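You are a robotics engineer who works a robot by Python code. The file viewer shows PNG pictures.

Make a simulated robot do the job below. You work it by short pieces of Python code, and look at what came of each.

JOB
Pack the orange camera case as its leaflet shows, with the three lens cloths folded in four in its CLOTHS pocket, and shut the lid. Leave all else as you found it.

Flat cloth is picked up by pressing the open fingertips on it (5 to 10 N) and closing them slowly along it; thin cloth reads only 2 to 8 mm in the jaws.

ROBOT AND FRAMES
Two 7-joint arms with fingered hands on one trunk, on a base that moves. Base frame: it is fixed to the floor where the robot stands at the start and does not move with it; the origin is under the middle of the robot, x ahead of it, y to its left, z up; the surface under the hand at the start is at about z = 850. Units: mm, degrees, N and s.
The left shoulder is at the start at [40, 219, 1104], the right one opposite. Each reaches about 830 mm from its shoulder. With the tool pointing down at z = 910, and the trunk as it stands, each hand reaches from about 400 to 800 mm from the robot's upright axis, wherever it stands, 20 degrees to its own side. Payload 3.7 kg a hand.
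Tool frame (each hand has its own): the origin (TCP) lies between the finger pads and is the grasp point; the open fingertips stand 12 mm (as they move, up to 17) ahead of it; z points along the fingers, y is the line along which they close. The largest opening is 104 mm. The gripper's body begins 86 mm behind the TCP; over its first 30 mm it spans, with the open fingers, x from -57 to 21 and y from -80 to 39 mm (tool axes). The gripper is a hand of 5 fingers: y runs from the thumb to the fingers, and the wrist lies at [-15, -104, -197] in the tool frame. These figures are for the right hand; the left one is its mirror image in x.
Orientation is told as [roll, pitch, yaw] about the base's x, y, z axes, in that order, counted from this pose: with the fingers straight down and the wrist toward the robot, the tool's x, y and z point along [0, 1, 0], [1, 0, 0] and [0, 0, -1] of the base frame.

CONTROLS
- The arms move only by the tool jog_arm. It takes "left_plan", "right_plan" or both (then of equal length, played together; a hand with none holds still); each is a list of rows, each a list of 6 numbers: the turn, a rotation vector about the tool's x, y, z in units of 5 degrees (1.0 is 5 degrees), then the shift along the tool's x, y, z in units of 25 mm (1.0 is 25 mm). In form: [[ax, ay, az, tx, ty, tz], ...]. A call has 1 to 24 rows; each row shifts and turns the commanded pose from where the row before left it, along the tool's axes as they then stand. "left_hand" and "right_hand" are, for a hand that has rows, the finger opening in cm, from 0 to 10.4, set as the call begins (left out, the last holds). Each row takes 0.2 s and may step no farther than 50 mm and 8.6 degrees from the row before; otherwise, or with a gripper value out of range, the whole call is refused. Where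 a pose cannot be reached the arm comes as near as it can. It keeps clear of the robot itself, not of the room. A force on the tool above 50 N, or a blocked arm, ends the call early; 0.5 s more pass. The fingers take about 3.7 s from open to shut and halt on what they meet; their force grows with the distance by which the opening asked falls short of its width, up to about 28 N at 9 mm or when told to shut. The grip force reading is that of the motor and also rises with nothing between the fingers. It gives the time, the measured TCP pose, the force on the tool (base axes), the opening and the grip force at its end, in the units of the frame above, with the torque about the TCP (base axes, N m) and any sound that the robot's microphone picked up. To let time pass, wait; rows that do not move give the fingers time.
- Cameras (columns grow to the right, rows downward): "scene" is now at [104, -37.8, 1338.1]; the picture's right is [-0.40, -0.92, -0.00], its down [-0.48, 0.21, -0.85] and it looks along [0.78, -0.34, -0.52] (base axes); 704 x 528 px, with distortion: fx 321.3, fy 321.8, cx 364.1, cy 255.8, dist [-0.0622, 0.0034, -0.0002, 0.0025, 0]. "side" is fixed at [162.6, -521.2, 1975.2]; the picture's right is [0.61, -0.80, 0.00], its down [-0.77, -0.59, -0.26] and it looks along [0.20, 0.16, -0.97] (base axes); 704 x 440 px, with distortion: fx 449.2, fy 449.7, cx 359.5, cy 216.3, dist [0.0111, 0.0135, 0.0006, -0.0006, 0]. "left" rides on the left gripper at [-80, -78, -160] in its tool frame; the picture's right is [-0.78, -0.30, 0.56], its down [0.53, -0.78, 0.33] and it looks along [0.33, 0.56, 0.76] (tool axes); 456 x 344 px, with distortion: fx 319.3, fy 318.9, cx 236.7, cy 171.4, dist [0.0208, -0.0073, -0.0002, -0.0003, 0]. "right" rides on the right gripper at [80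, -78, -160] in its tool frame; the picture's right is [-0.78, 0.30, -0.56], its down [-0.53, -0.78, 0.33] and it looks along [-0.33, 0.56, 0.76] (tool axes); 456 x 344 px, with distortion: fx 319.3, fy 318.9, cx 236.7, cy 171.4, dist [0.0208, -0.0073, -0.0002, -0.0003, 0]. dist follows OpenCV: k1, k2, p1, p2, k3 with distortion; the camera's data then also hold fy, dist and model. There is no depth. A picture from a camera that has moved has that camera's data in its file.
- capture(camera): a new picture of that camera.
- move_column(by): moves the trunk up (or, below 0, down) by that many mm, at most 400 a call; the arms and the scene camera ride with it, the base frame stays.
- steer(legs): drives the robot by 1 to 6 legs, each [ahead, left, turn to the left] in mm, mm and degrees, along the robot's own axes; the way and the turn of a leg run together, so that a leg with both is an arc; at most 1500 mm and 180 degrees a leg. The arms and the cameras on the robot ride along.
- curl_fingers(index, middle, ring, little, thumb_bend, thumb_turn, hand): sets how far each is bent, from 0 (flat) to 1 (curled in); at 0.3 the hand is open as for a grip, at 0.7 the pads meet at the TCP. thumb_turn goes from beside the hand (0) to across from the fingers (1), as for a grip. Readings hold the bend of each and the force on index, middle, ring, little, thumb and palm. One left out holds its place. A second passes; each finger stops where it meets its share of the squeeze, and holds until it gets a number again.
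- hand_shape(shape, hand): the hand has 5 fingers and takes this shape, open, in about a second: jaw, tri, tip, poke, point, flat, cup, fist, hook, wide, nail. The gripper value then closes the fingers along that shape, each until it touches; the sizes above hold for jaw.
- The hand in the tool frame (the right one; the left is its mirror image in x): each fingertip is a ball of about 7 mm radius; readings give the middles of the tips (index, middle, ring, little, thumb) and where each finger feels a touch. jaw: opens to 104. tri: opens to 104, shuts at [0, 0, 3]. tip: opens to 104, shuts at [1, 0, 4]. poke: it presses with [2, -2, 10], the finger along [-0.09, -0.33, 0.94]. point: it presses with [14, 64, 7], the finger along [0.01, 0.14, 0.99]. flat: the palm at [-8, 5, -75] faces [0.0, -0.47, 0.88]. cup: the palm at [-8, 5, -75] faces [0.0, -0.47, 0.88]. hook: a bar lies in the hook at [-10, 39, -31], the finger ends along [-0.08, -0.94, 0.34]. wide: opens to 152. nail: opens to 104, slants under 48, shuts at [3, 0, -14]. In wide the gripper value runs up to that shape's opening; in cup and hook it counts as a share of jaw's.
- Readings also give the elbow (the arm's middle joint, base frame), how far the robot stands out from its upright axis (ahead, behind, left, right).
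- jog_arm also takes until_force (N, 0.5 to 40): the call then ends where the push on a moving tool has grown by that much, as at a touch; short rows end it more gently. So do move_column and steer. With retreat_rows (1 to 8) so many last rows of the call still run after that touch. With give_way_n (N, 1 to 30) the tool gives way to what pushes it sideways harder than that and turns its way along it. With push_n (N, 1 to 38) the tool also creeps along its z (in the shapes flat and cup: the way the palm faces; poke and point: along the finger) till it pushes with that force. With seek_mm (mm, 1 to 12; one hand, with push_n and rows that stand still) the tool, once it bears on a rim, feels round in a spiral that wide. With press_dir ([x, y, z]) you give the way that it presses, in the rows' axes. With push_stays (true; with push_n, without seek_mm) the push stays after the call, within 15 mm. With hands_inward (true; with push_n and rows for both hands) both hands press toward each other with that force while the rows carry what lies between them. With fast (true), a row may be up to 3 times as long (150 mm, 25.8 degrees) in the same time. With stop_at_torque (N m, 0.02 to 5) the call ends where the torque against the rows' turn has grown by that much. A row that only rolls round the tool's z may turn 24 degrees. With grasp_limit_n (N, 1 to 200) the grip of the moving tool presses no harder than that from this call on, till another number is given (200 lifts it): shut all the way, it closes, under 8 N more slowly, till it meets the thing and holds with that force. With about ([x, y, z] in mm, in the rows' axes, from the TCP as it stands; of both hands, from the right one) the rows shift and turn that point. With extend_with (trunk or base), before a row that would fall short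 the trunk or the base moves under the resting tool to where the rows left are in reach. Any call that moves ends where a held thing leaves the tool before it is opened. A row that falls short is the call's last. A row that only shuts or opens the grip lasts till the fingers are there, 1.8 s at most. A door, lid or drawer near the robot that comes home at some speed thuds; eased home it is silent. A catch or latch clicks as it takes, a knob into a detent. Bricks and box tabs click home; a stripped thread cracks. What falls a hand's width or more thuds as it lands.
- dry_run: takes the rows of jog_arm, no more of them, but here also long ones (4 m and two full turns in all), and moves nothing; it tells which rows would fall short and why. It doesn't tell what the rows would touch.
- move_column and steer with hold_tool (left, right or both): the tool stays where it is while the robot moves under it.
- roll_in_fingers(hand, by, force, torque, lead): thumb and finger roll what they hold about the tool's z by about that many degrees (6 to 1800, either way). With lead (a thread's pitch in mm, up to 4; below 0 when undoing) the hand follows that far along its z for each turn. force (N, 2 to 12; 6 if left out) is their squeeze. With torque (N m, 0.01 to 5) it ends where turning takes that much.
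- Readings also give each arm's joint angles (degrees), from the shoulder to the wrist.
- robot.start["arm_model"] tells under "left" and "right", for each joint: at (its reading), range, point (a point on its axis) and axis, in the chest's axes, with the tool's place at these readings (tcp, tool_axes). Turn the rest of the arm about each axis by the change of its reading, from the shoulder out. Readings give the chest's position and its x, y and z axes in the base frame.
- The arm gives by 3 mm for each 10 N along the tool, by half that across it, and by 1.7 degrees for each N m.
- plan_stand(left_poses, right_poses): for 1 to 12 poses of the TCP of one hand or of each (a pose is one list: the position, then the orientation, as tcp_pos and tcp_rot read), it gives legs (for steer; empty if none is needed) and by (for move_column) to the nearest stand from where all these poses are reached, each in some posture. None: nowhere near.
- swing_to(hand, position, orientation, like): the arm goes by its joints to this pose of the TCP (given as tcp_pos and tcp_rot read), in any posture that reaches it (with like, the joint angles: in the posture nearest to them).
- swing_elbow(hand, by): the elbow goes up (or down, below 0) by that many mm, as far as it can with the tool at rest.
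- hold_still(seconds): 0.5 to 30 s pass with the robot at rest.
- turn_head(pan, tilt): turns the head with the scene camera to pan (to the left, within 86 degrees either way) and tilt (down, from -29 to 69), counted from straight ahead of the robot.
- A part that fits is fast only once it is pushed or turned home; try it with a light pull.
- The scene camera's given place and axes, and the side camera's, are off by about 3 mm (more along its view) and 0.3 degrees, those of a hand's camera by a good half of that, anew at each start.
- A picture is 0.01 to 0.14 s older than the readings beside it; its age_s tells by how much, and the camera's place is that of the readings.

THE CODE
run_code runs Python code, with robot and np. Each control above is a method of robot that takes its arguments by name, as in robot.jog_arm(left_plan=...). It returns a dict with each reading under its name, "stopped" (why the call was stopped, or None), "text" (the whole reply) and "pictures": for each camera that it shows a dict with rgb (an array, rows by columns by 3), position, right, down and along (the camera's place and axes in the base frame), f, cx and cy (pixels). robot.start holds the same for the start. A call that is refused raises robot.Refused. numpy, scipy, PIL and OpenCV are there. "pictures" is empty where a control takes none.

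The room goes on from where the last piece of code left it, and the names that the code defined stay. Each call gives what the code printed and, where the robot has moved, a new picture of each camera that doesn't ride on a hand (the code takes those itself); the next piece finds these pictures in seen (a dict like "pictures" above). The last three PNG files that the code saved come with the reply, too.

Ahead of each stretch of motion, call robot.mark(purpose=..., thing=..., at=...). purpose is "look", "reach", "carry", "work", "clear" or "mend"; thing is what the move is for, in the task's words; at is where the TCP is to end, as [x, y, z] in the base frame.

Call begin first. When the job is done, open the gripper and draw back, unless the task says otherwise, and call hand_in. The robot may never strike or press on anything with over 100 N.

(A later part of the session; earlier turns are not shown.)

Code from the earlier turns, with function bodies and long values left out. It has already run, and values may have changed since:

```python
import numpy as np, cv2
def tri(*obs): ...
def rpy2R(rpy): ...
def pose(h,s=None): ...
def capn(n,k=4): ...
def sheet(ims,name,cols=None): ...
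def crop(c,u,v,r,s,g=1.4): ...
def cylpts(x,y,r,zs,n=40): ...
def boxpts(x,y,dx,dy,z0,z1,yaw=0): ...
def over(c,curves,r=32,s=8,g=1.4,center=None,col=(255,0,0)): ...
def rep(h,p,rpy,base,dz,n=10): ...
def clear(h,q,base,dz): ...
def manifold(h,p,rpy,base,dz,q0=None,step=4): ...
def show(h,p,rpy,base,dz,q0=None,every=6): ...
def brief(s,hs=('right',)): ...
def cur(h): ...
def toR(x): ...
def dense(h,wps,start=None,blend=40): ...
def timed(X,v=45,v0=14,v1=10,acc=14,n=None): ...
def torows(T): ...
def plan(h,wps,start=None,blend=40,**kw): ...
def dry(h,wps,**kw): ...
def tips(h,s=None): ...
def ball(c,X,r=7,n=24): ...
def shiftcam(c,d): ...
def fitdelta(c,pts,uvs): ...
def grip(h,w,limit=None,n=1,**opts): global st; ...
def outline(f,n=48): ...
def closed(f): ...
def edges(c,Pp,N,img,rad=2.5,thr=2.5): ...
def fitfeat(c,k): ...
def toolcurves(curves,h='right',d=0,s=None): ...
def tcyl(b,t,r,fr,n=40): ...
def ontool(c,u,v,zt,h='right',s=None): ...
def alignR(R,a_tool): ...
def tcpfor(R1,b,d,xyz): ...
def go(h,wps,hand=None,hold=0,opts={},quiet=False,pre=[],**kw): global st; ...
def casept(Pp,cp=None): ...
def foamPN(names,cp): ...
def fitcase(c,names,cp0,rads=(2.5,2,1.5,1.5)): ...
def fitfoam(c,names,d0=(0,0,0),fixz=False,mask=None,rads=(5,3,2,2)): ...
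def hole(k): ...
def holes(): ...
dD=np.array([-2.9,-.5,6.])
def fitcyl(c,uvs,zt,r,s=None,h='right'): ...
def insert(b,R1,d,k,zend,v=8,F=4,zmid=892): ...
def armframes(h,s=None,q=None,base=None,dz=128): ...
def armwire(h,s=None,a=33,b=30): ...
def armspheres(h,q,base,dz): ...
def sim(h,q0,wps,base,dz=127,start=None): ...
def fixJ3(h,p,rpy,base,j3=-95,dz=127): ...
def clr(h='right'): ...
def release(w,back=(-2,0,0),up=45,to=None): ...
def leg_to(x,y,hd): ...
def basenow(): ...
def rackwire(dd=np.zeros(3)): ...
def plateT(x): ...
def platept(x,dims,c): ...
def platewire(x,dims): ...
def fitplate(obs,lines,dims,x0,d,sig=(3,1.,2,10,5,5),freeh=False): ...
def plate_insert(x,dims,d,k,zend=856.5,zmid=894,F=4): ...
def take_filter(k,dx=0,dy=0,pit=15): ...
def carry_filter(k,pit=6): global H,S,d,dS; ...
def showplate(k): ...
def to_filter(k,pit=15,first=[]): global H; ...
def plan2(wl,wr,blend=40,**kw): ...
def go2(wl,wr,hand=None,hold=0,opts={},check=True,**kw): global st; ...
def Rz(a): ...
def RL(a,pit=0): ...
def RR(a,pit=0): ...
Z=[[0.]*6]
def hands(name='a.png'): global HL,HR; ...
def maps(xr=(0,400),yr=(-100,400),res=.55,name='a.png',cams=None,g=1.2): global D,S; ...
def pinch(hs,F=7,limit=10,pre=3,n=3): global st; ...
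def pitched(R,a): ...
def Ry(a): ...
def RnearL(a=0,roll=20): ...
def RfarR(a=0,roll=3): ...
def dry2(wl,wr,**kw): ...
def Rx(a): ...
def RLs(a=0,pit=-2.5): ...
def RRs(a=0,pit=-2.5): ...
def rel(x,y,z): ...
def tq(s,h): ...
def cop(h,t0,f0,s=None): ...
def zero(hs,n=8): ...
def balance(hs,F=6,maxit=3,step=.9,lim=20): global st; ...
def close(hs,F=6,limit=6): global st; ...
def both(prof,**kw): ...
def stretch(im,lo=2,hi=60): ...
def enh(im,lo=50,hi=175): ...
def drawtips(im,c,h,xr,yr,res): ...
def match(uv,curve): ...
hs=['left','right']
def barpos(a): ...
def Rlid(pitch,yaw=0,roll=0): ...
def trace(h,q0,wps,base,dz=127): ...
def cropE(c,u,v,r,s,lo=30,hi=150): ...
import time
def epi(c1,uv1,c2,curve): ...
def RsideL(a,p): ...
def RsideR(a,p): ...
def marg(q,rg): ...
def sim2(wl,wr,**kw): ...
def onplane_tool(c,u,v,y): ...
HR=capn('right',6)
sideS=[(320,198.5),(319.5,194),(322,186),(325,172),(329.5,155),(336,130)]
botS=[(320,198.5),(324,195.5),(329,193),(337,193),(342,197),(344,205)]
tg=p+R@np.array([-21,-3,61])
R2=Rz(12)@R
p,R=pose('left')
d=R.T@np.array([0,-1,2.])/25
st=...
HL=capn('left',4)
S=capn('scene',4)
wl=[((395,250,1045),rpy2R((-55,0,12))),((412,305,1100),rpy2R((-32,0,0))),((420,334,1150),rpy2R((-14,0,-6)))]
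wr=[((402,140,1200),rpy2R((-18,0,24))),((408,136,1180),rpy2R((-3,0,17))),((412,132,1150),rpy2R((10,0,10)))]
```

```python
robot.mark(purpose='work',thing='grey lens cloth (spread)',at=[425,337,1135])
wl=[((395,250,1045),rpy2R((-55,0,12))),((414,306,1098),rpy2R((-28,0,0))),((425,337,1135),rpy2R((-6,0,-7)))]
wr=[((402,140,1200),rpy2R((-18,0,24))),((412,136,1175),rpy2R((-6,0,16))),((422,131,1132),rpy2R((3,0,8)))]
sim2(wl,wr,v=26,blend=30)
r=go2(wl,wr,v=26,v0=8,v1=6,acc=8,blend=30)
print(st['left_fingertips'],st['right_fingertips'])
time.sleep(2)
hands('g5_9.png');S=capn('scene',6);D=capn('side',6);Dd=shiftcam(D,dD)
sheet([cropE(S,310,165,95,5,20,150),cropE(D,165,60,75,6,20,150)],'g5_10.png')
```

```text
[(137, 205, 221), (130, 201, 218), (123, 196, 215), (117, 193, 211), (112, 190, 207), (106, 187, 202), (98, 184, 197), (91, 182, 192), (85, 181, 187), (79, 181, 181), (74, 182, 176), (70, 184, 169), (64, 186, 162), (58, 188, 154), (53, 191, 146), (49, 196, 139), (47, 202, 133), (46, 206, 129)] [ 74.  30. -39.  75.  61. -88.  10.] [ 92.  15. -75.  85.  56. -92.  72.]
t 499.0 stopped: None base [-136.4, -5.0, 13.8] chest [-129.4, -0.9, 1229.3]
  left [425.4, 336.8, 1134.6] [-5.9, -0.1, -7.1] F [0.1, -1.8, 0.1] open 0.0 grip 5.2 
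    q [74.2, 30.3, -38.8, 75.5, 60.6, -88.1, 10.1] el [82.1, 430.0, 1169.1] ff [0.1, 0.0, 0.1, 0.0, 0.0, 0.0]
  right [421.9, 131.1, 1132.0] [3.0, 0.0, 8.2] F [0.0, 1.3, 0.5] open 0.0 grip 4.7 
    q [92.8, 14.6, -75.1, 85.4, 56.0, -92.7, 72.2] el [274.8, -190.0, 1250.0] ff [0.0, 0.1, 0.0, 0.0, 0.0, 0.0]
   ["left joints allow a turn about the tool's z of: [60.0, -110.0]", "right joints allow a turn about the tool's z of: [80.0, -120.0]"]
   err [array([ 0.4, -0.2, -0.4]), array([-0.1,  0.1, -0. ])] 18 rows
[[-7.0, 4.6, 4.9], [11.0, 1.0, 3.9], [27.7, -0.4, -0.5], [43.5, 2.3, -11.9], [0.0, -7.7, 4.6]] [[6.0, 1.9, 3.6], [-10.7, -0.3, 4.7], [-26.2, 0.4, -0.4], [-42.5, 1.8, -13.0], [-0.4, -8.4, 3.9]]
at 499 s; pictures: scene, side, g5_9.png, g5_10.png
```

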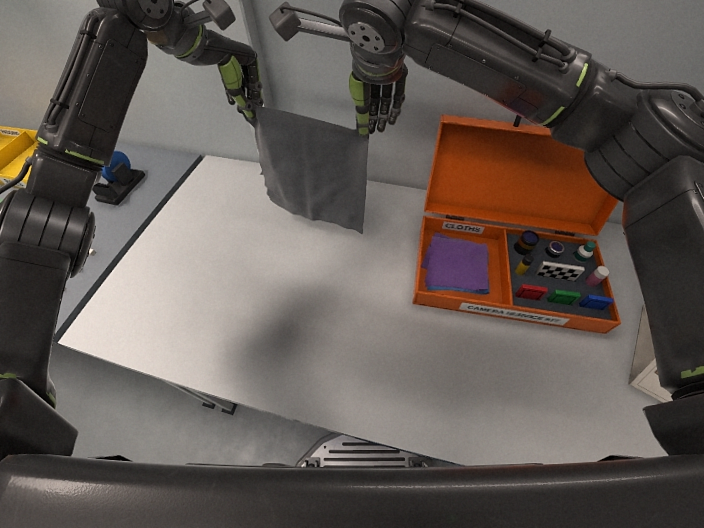

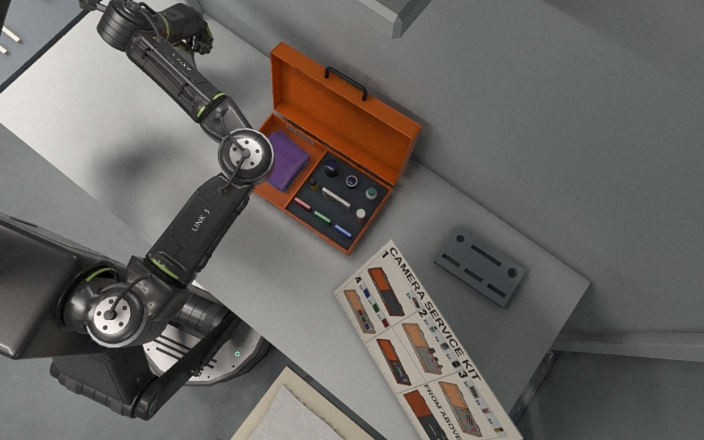

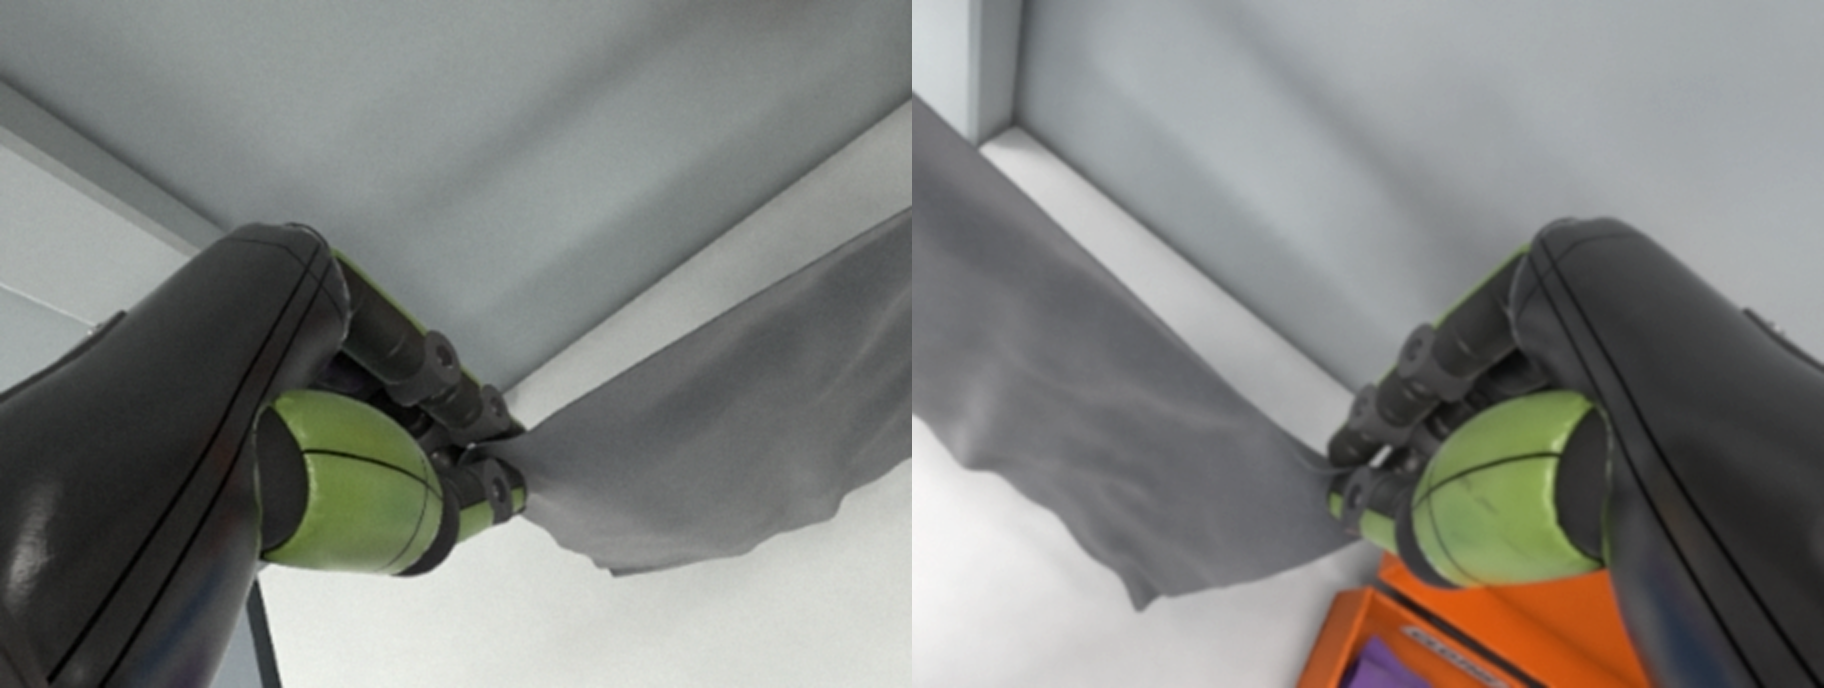

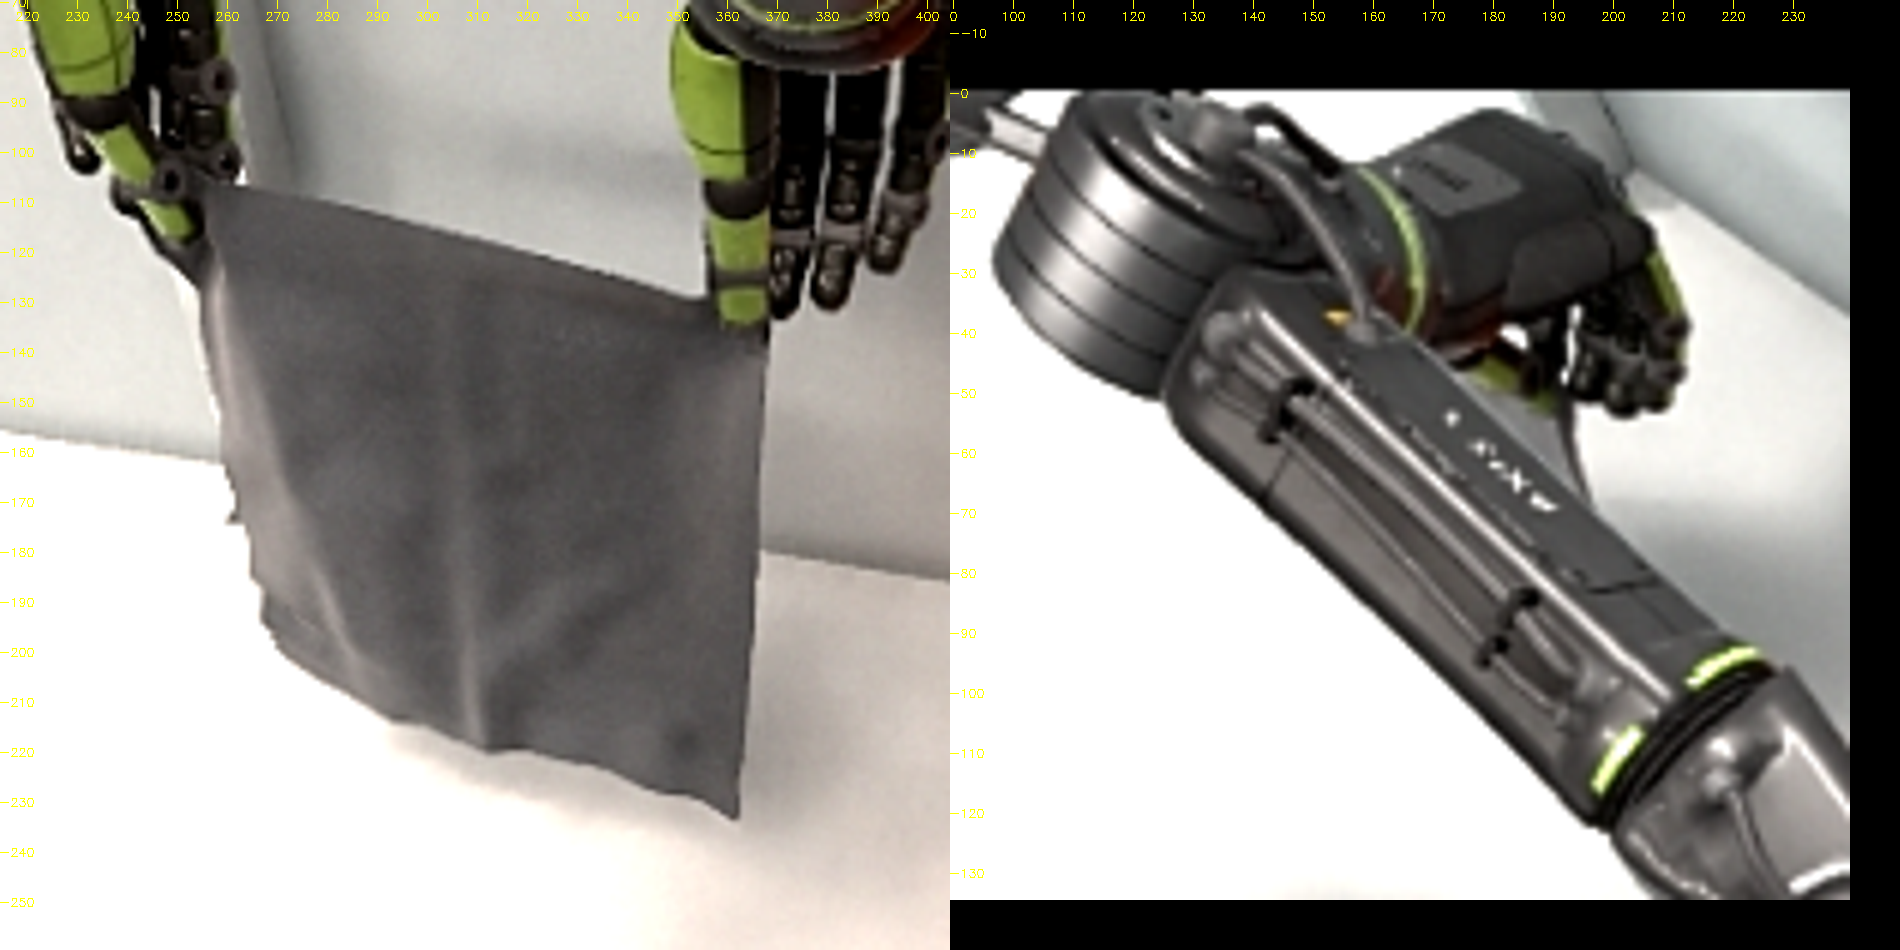

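```python
print('BL',tri((S,268,197),(HL,306,288)),tri((S,269.5,200),(HL,306,288)))
print('BR',tri((S,362.3,233.5),(HR,114,306)))
RLg=rpy2R((-6,0,-5));RRg=rpy2R((3,0,9))
def pair(prof,RLx=None,RRx=None,half=101.5,a=3,yc=236,dzl=1.5):
    u=np.array([np.cos(np.radians(a)),np.sin(np.radians(a))]);n=np.array([-u[1],u[0]])
    wl=[];wr=[]
    for q in prof:
        x,z=q[:2];pt=q[2] if len(q)>2 else 0
        c=np.array([420,yc])+(x-420)*u
        wl.append((np.r_[c+half*n+(1.7,0),z+dzl],pitched(RLg,pt)));wr.append((np.r_[c-half*n-(1.7,0),z-dzl],pitched(RRg,pt)))
    return wl,wr
wl,wr=pair([(465,1112),(482,1092),(470,1070),(435,1040),(340,962)])
sim2(wl,wr,v=18,blend=18);dry2(wl,wr,v=18,blend=18)
```

```text
BL (array([431.3, 368. , 912.7]), [2.2, 2.2]) (array([435. , 370.3, 898.9]), [3.0, 3.0])
BR (array([383.4, 127.5, 907.6]), [1.6, 1.6])
[(45, 206, 129), (44, 205, 119), (42, 204, 110), (41, 203, 103), (41, 203, 95), (41, 203, 89), (41, 203, 87), (41, 203, 89), (41, 203, 93), (41, 203, 98), (41, 203, 103), (41, 203, 109), (41, 203, 116), (41, 203, 123), (41, 203, 130), (41, 203, 138), (41, 203, 145)] [ 44.  45. -38. 102.  54. -72.  20.] [ 75.  17. -87. 102.  39. -89.  90.]
16 every row is in reach
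left fingertips at the last pose, as now bent (base frame): [[339.0, 325.0, 960.0], [338.0, 344.0, 959.0], [338.0, 361.0, 961.0], [342.0, 377.0, 971.0], [328.0, 333.0, 960.0]]
right fingertips at the last pose, as now bent (base frame): [[345.0, 137.0, 957.0], [345.0, 120.0, 956.0], [348.0, 104.0, 959.0], [353.0, 88.0, 971.0], [335.0, 129.0, 956.0]]
at 499 s; pictures: scene, side
```

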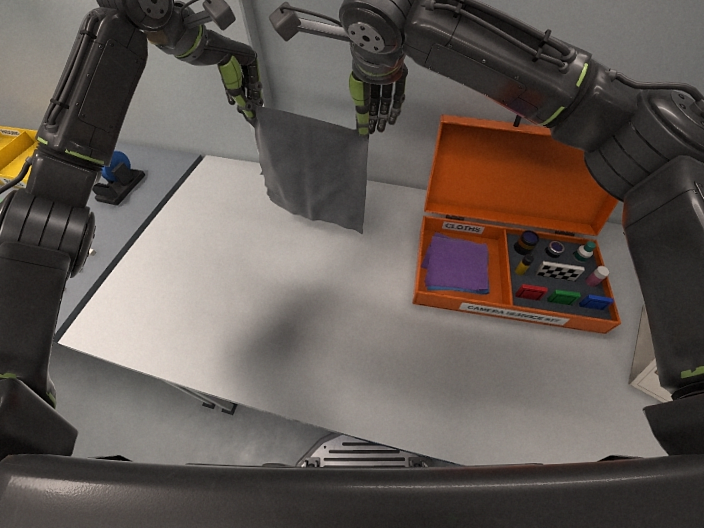

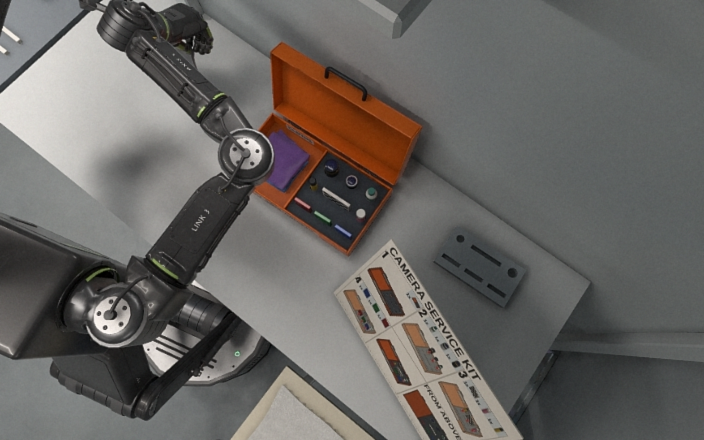

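```python
robot.mark(purpose='work',thing='grey lens cloth (first fold)',at=[328,134,960])
wl,wr=pair([(478,1112),(500,1090),(486,1074),(420,1052),(372,1012),(324,962)])
sim2(wl,wr,v=17,blend=16)
r=go2(wl,wr,v=17,v0=6,v1=6,acc=6,blend=16)
print(st['left_fingertips'],st['right_fingertips'])
hands('g6_0.png');maps((250,560),(60,420),.45,'g6_1.png')
```

```text
[(45, 206, 129), (44, 205, 119), (43, 204, 111), (42, 204, 105), (41, 203, 99), (41, 203, 93), (41, 203, 88), (41, 203, 86), (41, 203, 87), (41, 203, 92), (41, 203, 98), (41, 203, 105), (41, 203, 111), (41, 203, 118), (41, 203, 125), (41, 203, 131), (41, 203, 138), (41, 203, 144), (41, 203, 151), (41, 203, 157)] [ 42.  47. -37. 105.  55. -72.  22.] [ 75.  17. -87. 105.  39. -91.  93.]
t 504.0 stopped: None base [-136.4, -5.0, 13.8] chest [-130.6, -1.0, 1230.1]
  left [319.5, 332.2, 963.8] [-6.1, 0.0, -4.9] F [0.0, -0.9, 0.2] open 0.0 grip 4.8 
    q [41.7, 47.4, -37.3, 105.6, 54.9, -72.2, 21.9] el [-46.0, 476.1, 1074.0] ff [0.0, 0.0, 0.0, 0.0, 0.0, 0.1]
  right [327.7, 130.2, 960.1] [3.2, -0.1, 8.8] F [0.1, 0.5, 0.4] open 0.0 grip 4.9 
    q [75.4, 16.8, -87.7, 105.2, 38.6, -90.6, 93.3] el [266.0, -203.7, 1154.1] ff [0.0, 0.0, 0.0, 0.0, 0.1, 0.0]
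   ["left joints allow a turn about the tool's z of: [170.0, -160.0]", "right joints allow a turn about the tool's z of: [100.0, -220.0]"]
   err [array([-1. , -0.1,  0.3]), array([-0. ,  0.6, -0.4])] 20 rows
[[-7.0, 4.6, 4.9], [11.0, 1.0, 3.9], [27.7, -0.4, -0.5], [43.5, 2.3, -11.9], [0.0, -7.7, 4.6]] [[6.0, 1.9, 3.6], [-10.7, -0.3, 4.7], [-26.2, 0.4, -0.4], [-42.5, 1.8, -13.0], [-0.4, -8.4, 3.9]]
at 504 s; pictures: scene, side, g6_0.png, g6_1.png
```

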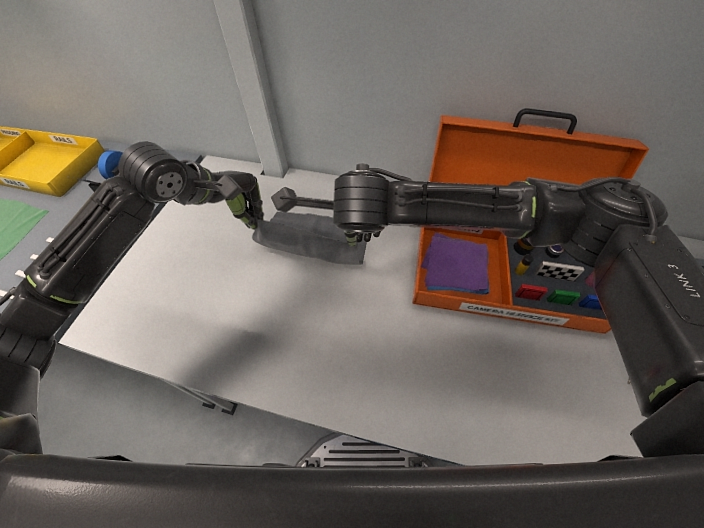

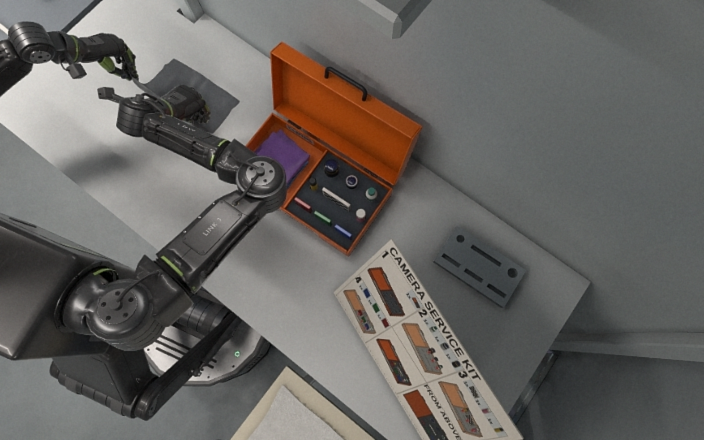

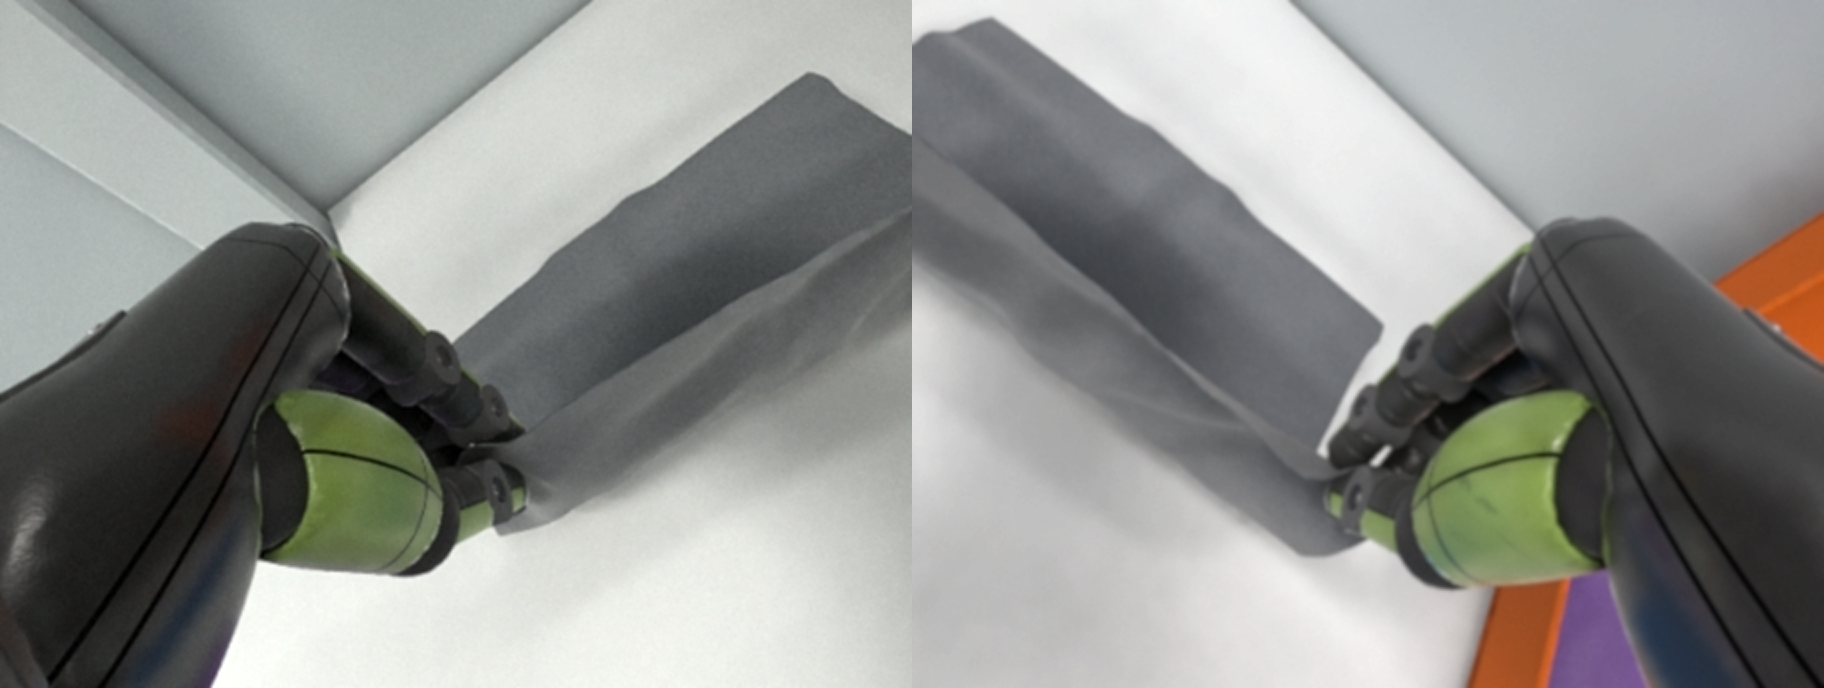

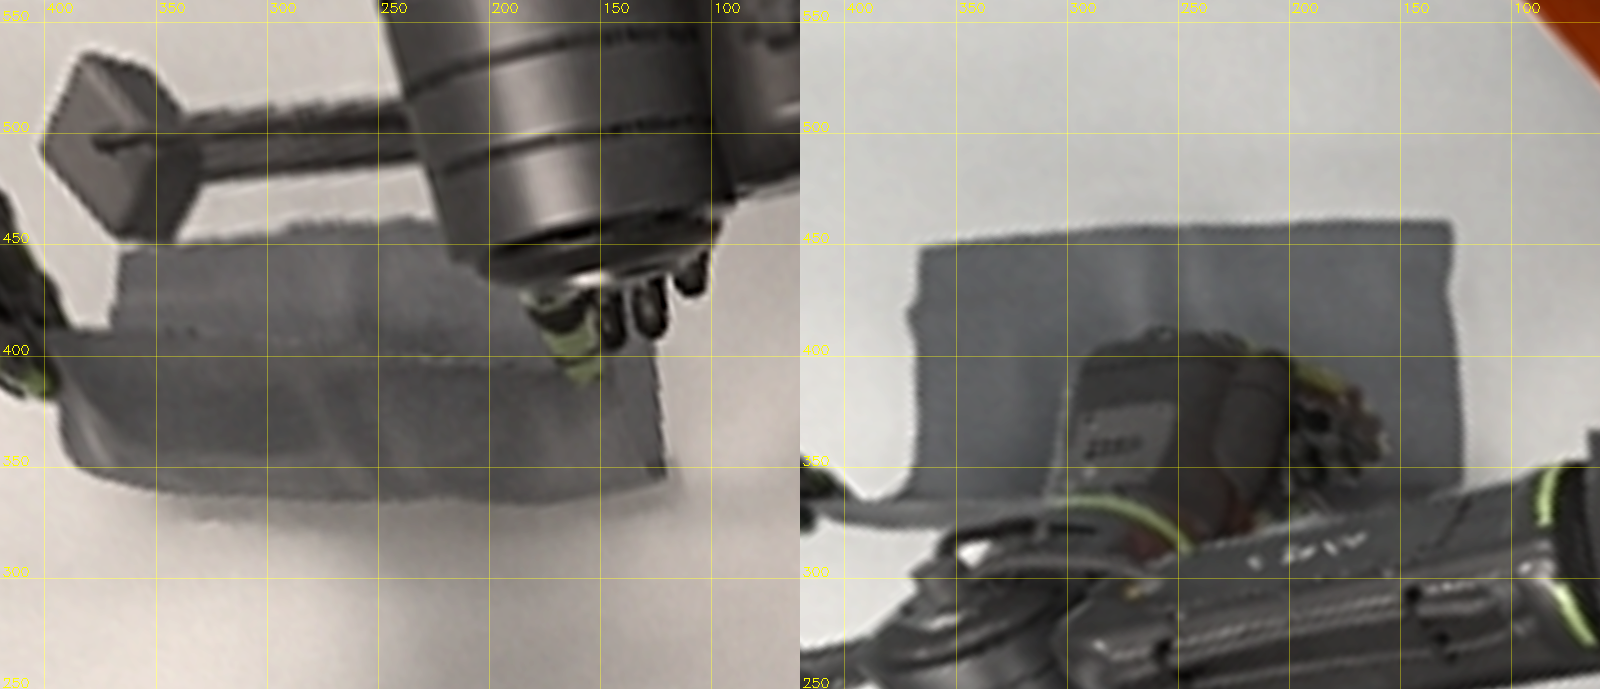

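```python
robot.mark(purpose='work',thing='grey lens cloth (first fold)',at=[438,135,869])
wl,wr=pair([(365,953,4),(402,926,10),(426,894,15),(434.5,870,18)],half=101.3,dzl=.5)
sim2(wl,wr,v=15,blend=16)
r=go2(wl,wr,v=15,v0=6,v1=5,acc=6,blend=16)
print(st['left_fingertips'],st['right_fingertips'])
hands('g6_2.png');maps((250,560),(60,420),.45,'g6_3.png')
```

```text
[(41, 202, 157), (40, 202, 145), (40, 202, 133), (40, 202, 123), (40, 202, 113), (40, 202, 104), (40, 202, 97), (40, 202, 91), (40, 202, 83), (40, 202, 77), (40, 202, 73), (40, 202, 70)] [ 62.  18. -47.  43.  56. -72.  -2.] [ 71.   8. -83.  57.  58. -68.  60.]
t 507.1 stopped: None base [-136.4, -5.0, 13.8] chest [-129.3, -1.1, 1230.7]
  left [431.3, 338.1, 870.7] [-7.6, 18.2, -5.4] F [-0.2, -0.2, 0.4] open 0.0 grip 5.0 
    q [61.7, 18.3, -46.7, 43.6, 55.9, -72.4, -2.4] el [100.0, 369.2, 1099.1] ff [0.0, 0.1, 0.1, 0.0, 0.0, 0.0]
  right [438.6, 135.0, 869.1] [5.9, 17.7, 9.6] F [0.0, -0.4, 0.2] open 0.0 grip 5.3 
    q [70.2, 8.3, -82.1, 58.2, 57.0, -68.7, 60.0] el [254.1, -159.0, 1126.8] ff [0.0, 0.0, 0.2, 0.1, 0.0, 0.1]
   ["left joints allow a turn about the tool's z of: [20.0, -70.0]", "right joints allow a turn about the tool's z of: [40.0, -70.0]"]
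   err [array([0.4, 0.2, 0.2]), array([ 0.5, -0.6, -0.4])] 12 rows
[[-7.0, 4.6, 4.9], [11.0, 1.0, 3.9], [27.7, -0.4, -0.5], [43.5, 2.3, -11.9], [0.0, -7.7, 4.6]] [[6.0, 1.9, 3.6], [-10.7, -0.3, 4.7], [-26.2, 0.4, -0.4], [-42.5, 1.8, -13.0], [-0.4, -8.4, 3.9]]
at 507 s; pictures: scene, side, g6_2.png, g6_3.png
```

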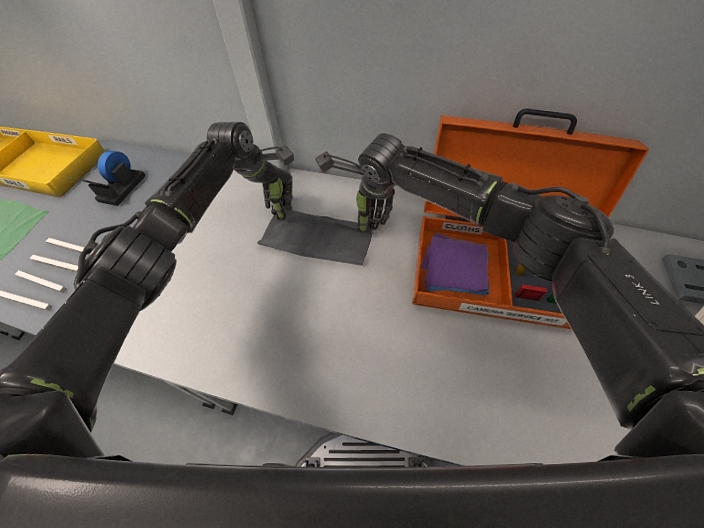

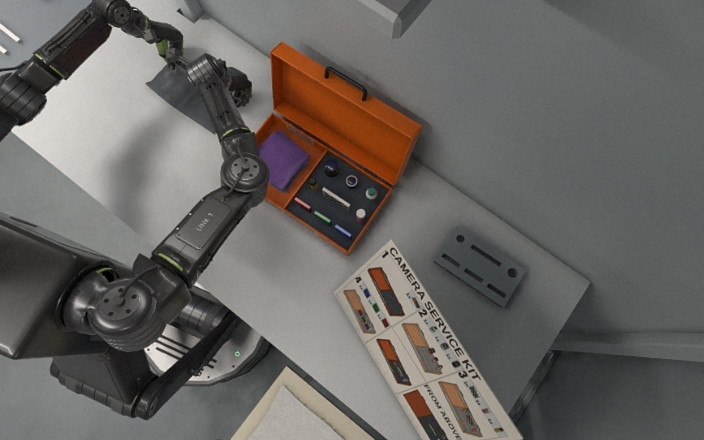

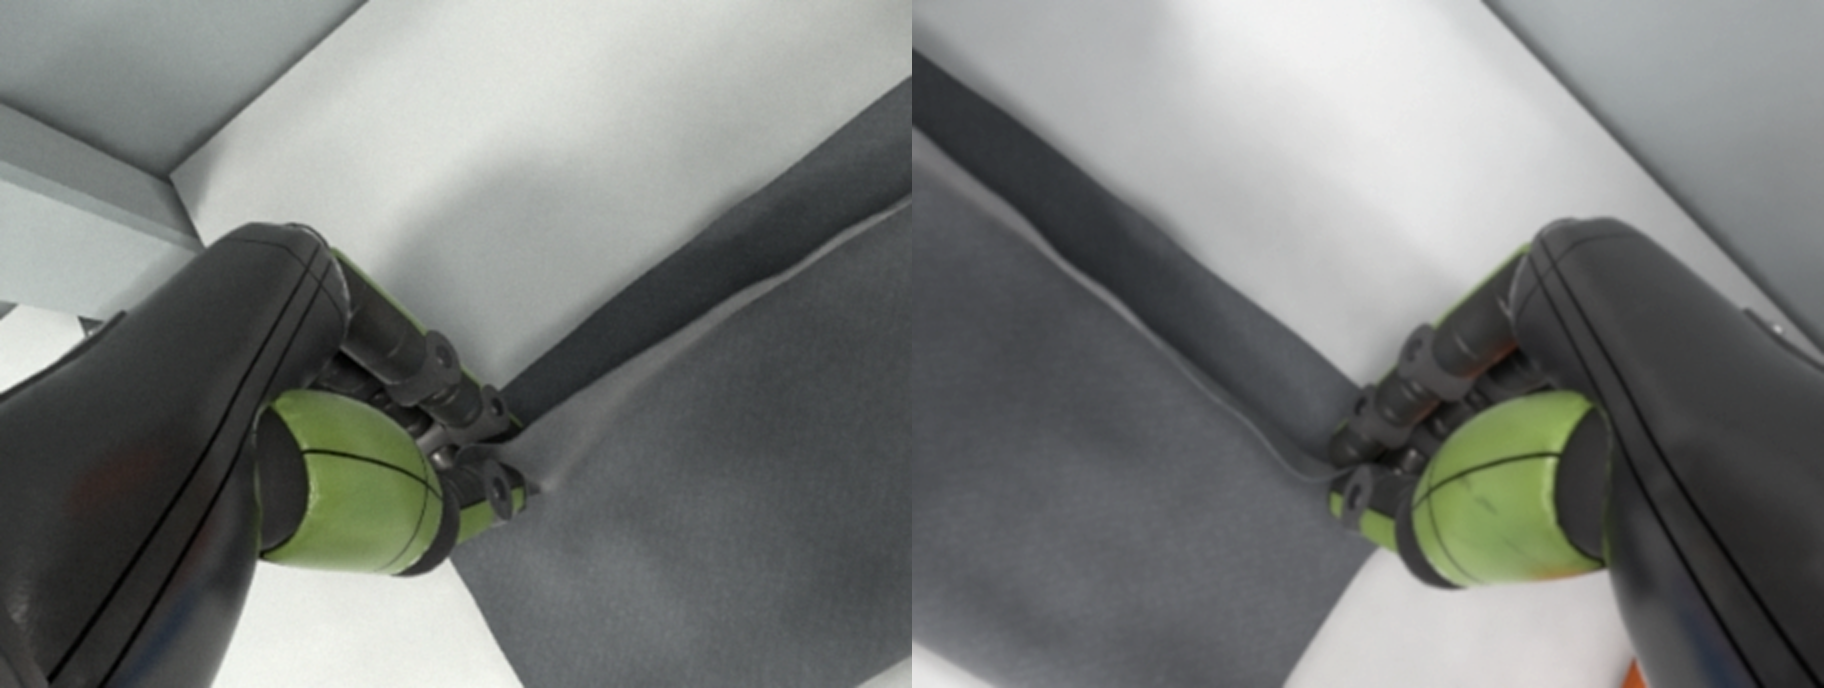

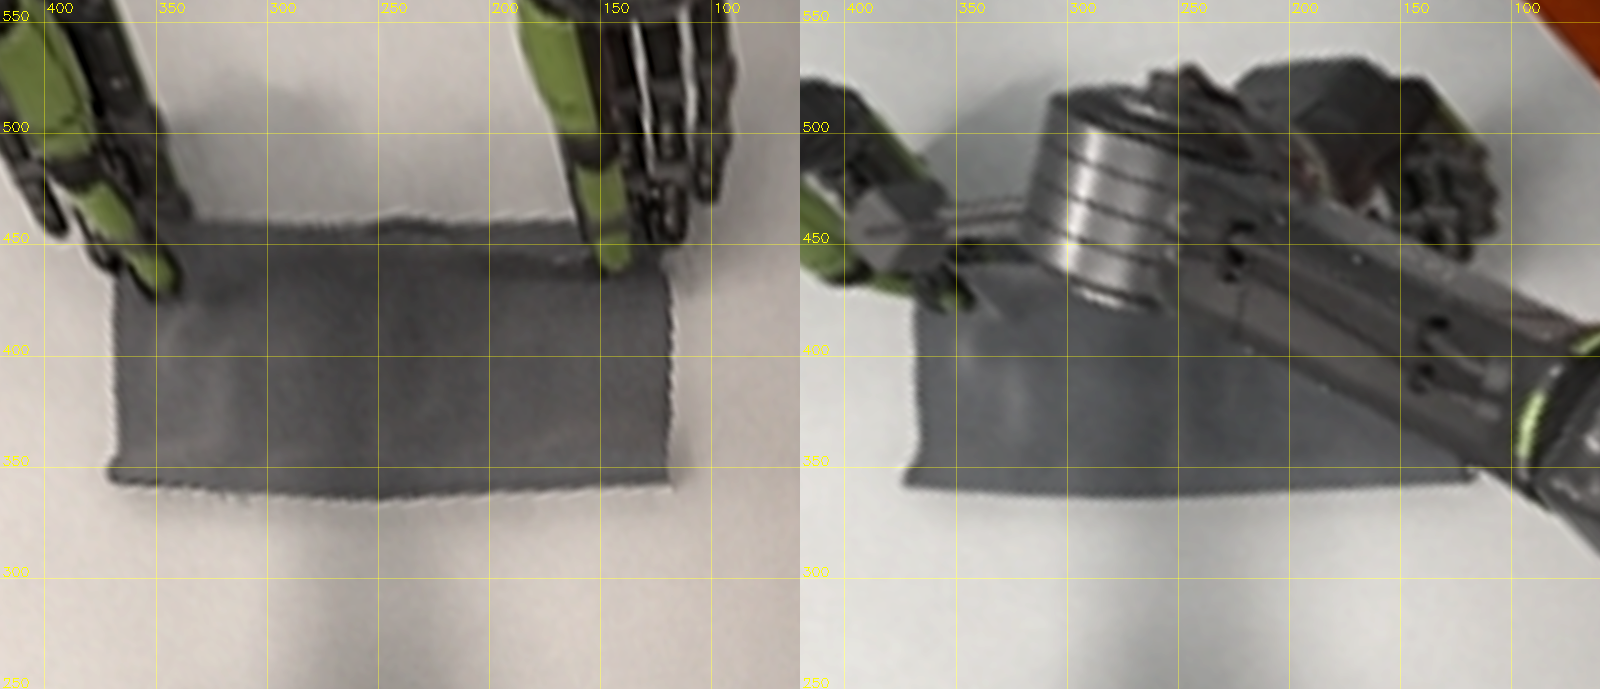

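```python
robot.mark(purpose='clear',thing='grey lens cloth',at=[430,150,945])
pl,Rl=cur('left');pr,Rr=cur('right')
go2([(pl+[5,0,3],None)],[(pr+[5,0,3],None)],hand=(2.6,2.6),v=3,v0=3,v1=3,hold=1)
go2([(pl+[22,1,7],None),(pl+[27,1,30],pitched(Rl,-8)),((425,335,945),rpy2R((0,5,-40)))],[(pr+[22,1,7],None),(pr+[27,1,30],pitched(Rr,-8)),((440,140,945),rpy2R((0,3,38)))],v=20,v0=8,blend=12)
hands('g6_4.png');maps((250,560),(60,420),.45,'g6_5.png')
```

```text
t 508.8 stopped: None base [-136.4, -5.0, 13.8] chest [-129.1, -1.0, 1230.7]
  left [436.5, 338.7, 873.9] [-7.6, 18.2, -5.3] F [0.0, -0.3, -0.1] open 26.4 grip 0.1 
    q [62.9, 17.3, -46.6, 41.2, 56.0, -72.2, -3.5] el [104.9, 364.9, 1104.0] ff [0.1, 0.0, 0.1, 0.0, 0.0, 0.0]
  right [443.6, 135.8, 872.6] [5.9, 17.7, 9.6] F [-0.2, -0.3, 0.4] open 26.8 grip 0.0 
    q [70.7, 7.8, -81.7, 56.7, 57.5, -68.7, 58.9] el [254.9, -156.1, 1129.0] ff [0.0, 0.1, 0.1, 0.1, 0.1, 0.0]
   ["left joints allow a turn about the tool's z of: [20.0, -70.0]", "right joints allow a turn about the tool's z of: [40.0, -70.0]"]
   err [array([0.2, 0.6, 0.2]), array([0. , 0.8, 0.5])] 3 rows
t 512.8 stopped: None base [-136.4, -5.0, 13.8] chest [-129.4, -1.0, 1230.3]
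  left [424.0, 335.1, 945.2] [0.1, 4.8, -40.1] F [0.0, -0.4, 0.1] open 26.4 grip 0.0 
    q [61.3, 27.0, -44.0, 60.7, 69.9, -75.3, -35.7] el [73.1, 410.1, 1105.0] ff [0.1, 0.0, 0.1, 0.0, 0.0, 0.0]
  right [440.5, 138.4, 944.8] [0.0, 3.2, 38.0] F [-0.2, -0.4, 0.5] open 26.8 grip 0.0 
    q [76.4, 17.4, -84.1, 77.0, 55.5, -61.6, 40.7] el [268.1, -206.9, 1160.0] ff [0.1, 0.0, 0.0, 0.0, 0.0, 0.1]
   ["left joints allow a turn about the tool's z of: [30.0, -140.0]", "right joints allow a turn about the tool's z of: [90.0, -70.0]"]
   err [array([-1. ,  0.1,  0.2]), array([ 0.5, -1.6, -0.2])] 14 rows
at 513 s; pictures: scene, side, g6_4.png, g6_5.png
```

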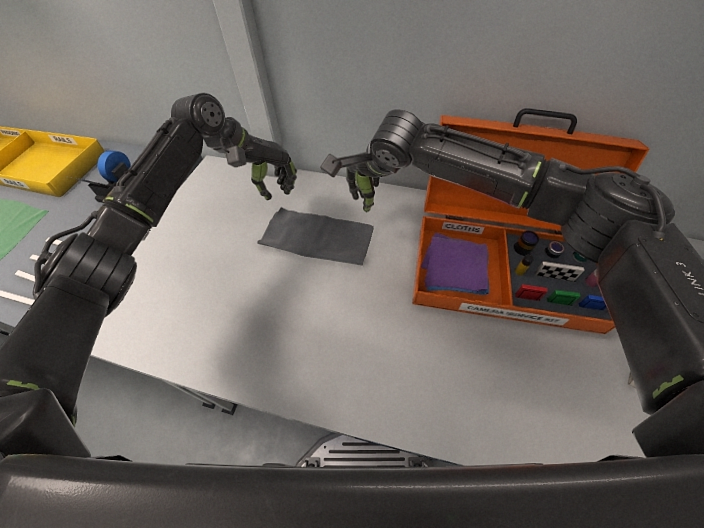

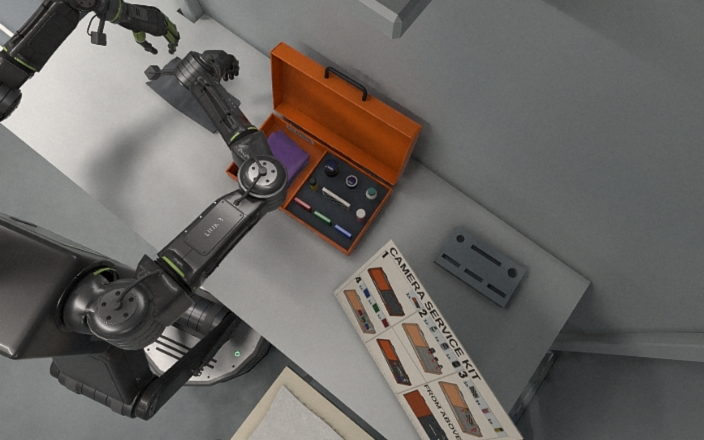

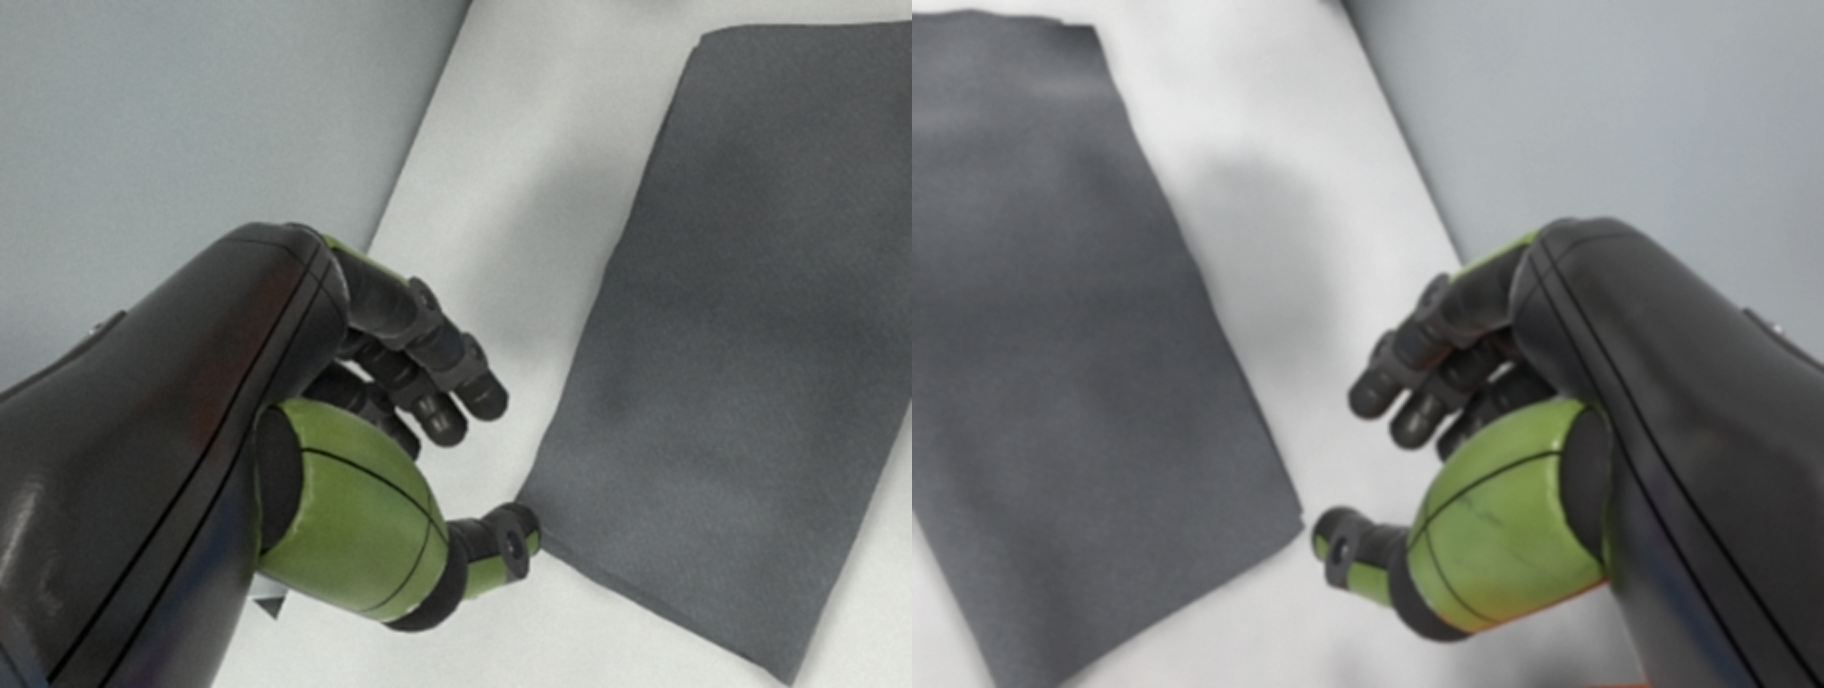

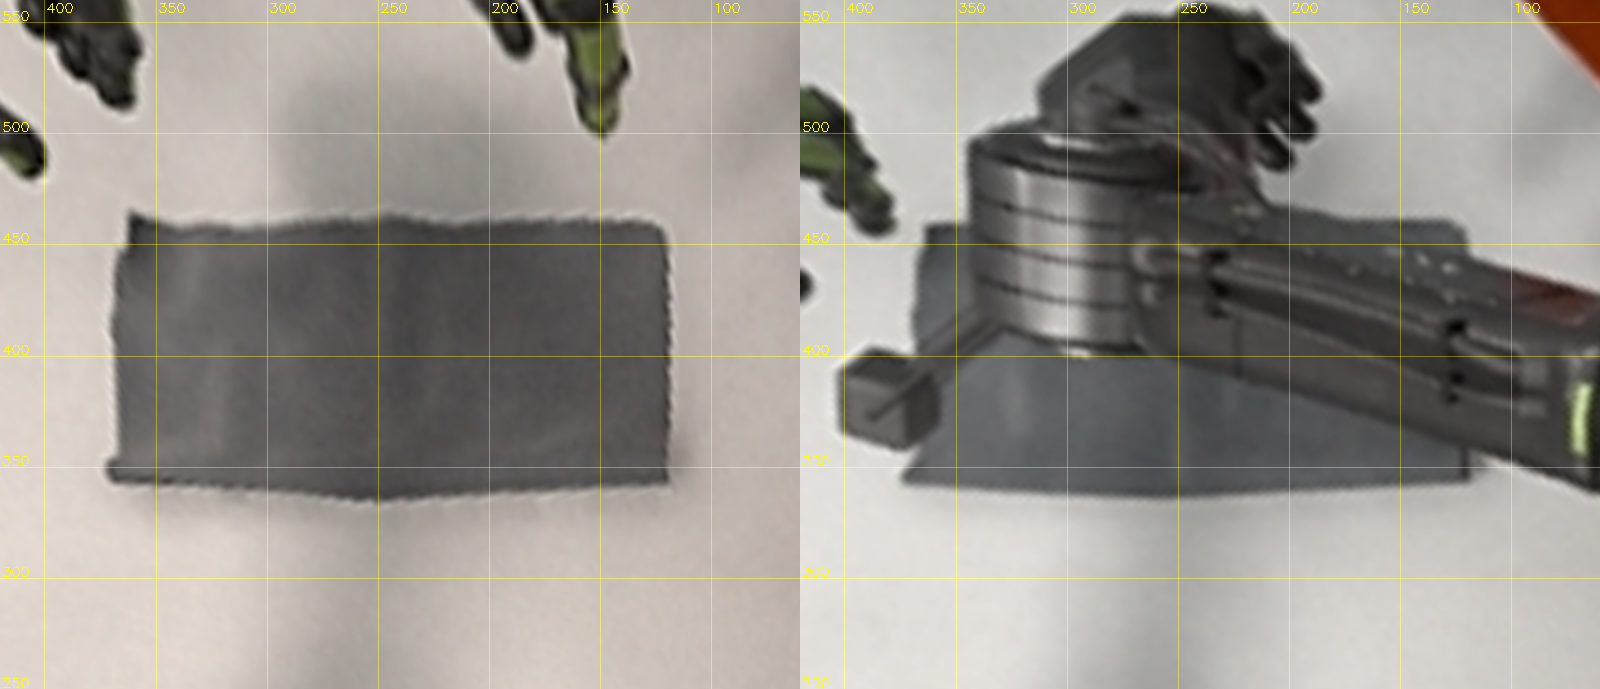

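```python
ang=0
RN=Rz(ang+3.5)@Rx(-1.25)@RnearL(-3.5,18); RF=Rz(ang)@Rx(0.7)@RfarR(0,3)
pn=np.array([359,247.]);pf=np.array([428.5,238.])
wl=[((pn[0]+12,pn[1]+60,950),RnearL(14,15)),((pn[0],pn[1],915),RN),((pn[0],pn[1],868),RN)]
wr=[((pf[0]+4,pf[1]-56,948),RfarR(-20)),((pf[0],pf[1],915),RF),((pf[0],pf[1],867),RF)]
sim2(wl,wr,v1=5)
robot.mark(purpose='reach',thing='grey lens cloth',at=[359,247,862])
r=go2(wl,wr,hand=(5.4,5.6),v1=5)
Z0=zero(hs)
hands('g7_0.png');maps((250,560),(60,420),.45,'g7_1.png')
```

```text
[(109, 197, 92), (115, 191, 96), (115, 180, 99), (96, 166, 102), (79, 153, 103), (65, 140, 94), (48, 119, 90), (25, 84, 93), (25, 70, 97), (22, 70, 96), (20, 70, 95)] [ 45.  30. -45.  76.  83. -72. -86.] [ 71. -14. -70.  12.  98. -57. -63.]
right hand would fall short: row 9 (row 9: the arm is stretched; short by 21.0 mm and 0.0 degrees; the last pose is in reach with the trunk moved by -50.0 mm; with extend_with the robot looks for a place from which the rows are in reach)
left fingertips at the last pose, as now bent (base frame): [[355.0, 226.0, 862.0], [371.0, 226.0, 867.0], [386.0, 227.0, 877.0], [397.0, 224.0, 893.0], [360.0, 267.0, 864.0]]
right fingertips at the last pose, as now bent (base frame): [[422.0, 259.0, 863.0], [439.0, 259.0, 863.0], [455.0, 259.0, 866.0], [472.0, 261.0, 877.0], [428.0, 218.0, 864.0]]
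at 513 s; pictures: scene, side, g7_0.png, g7_1.png
```

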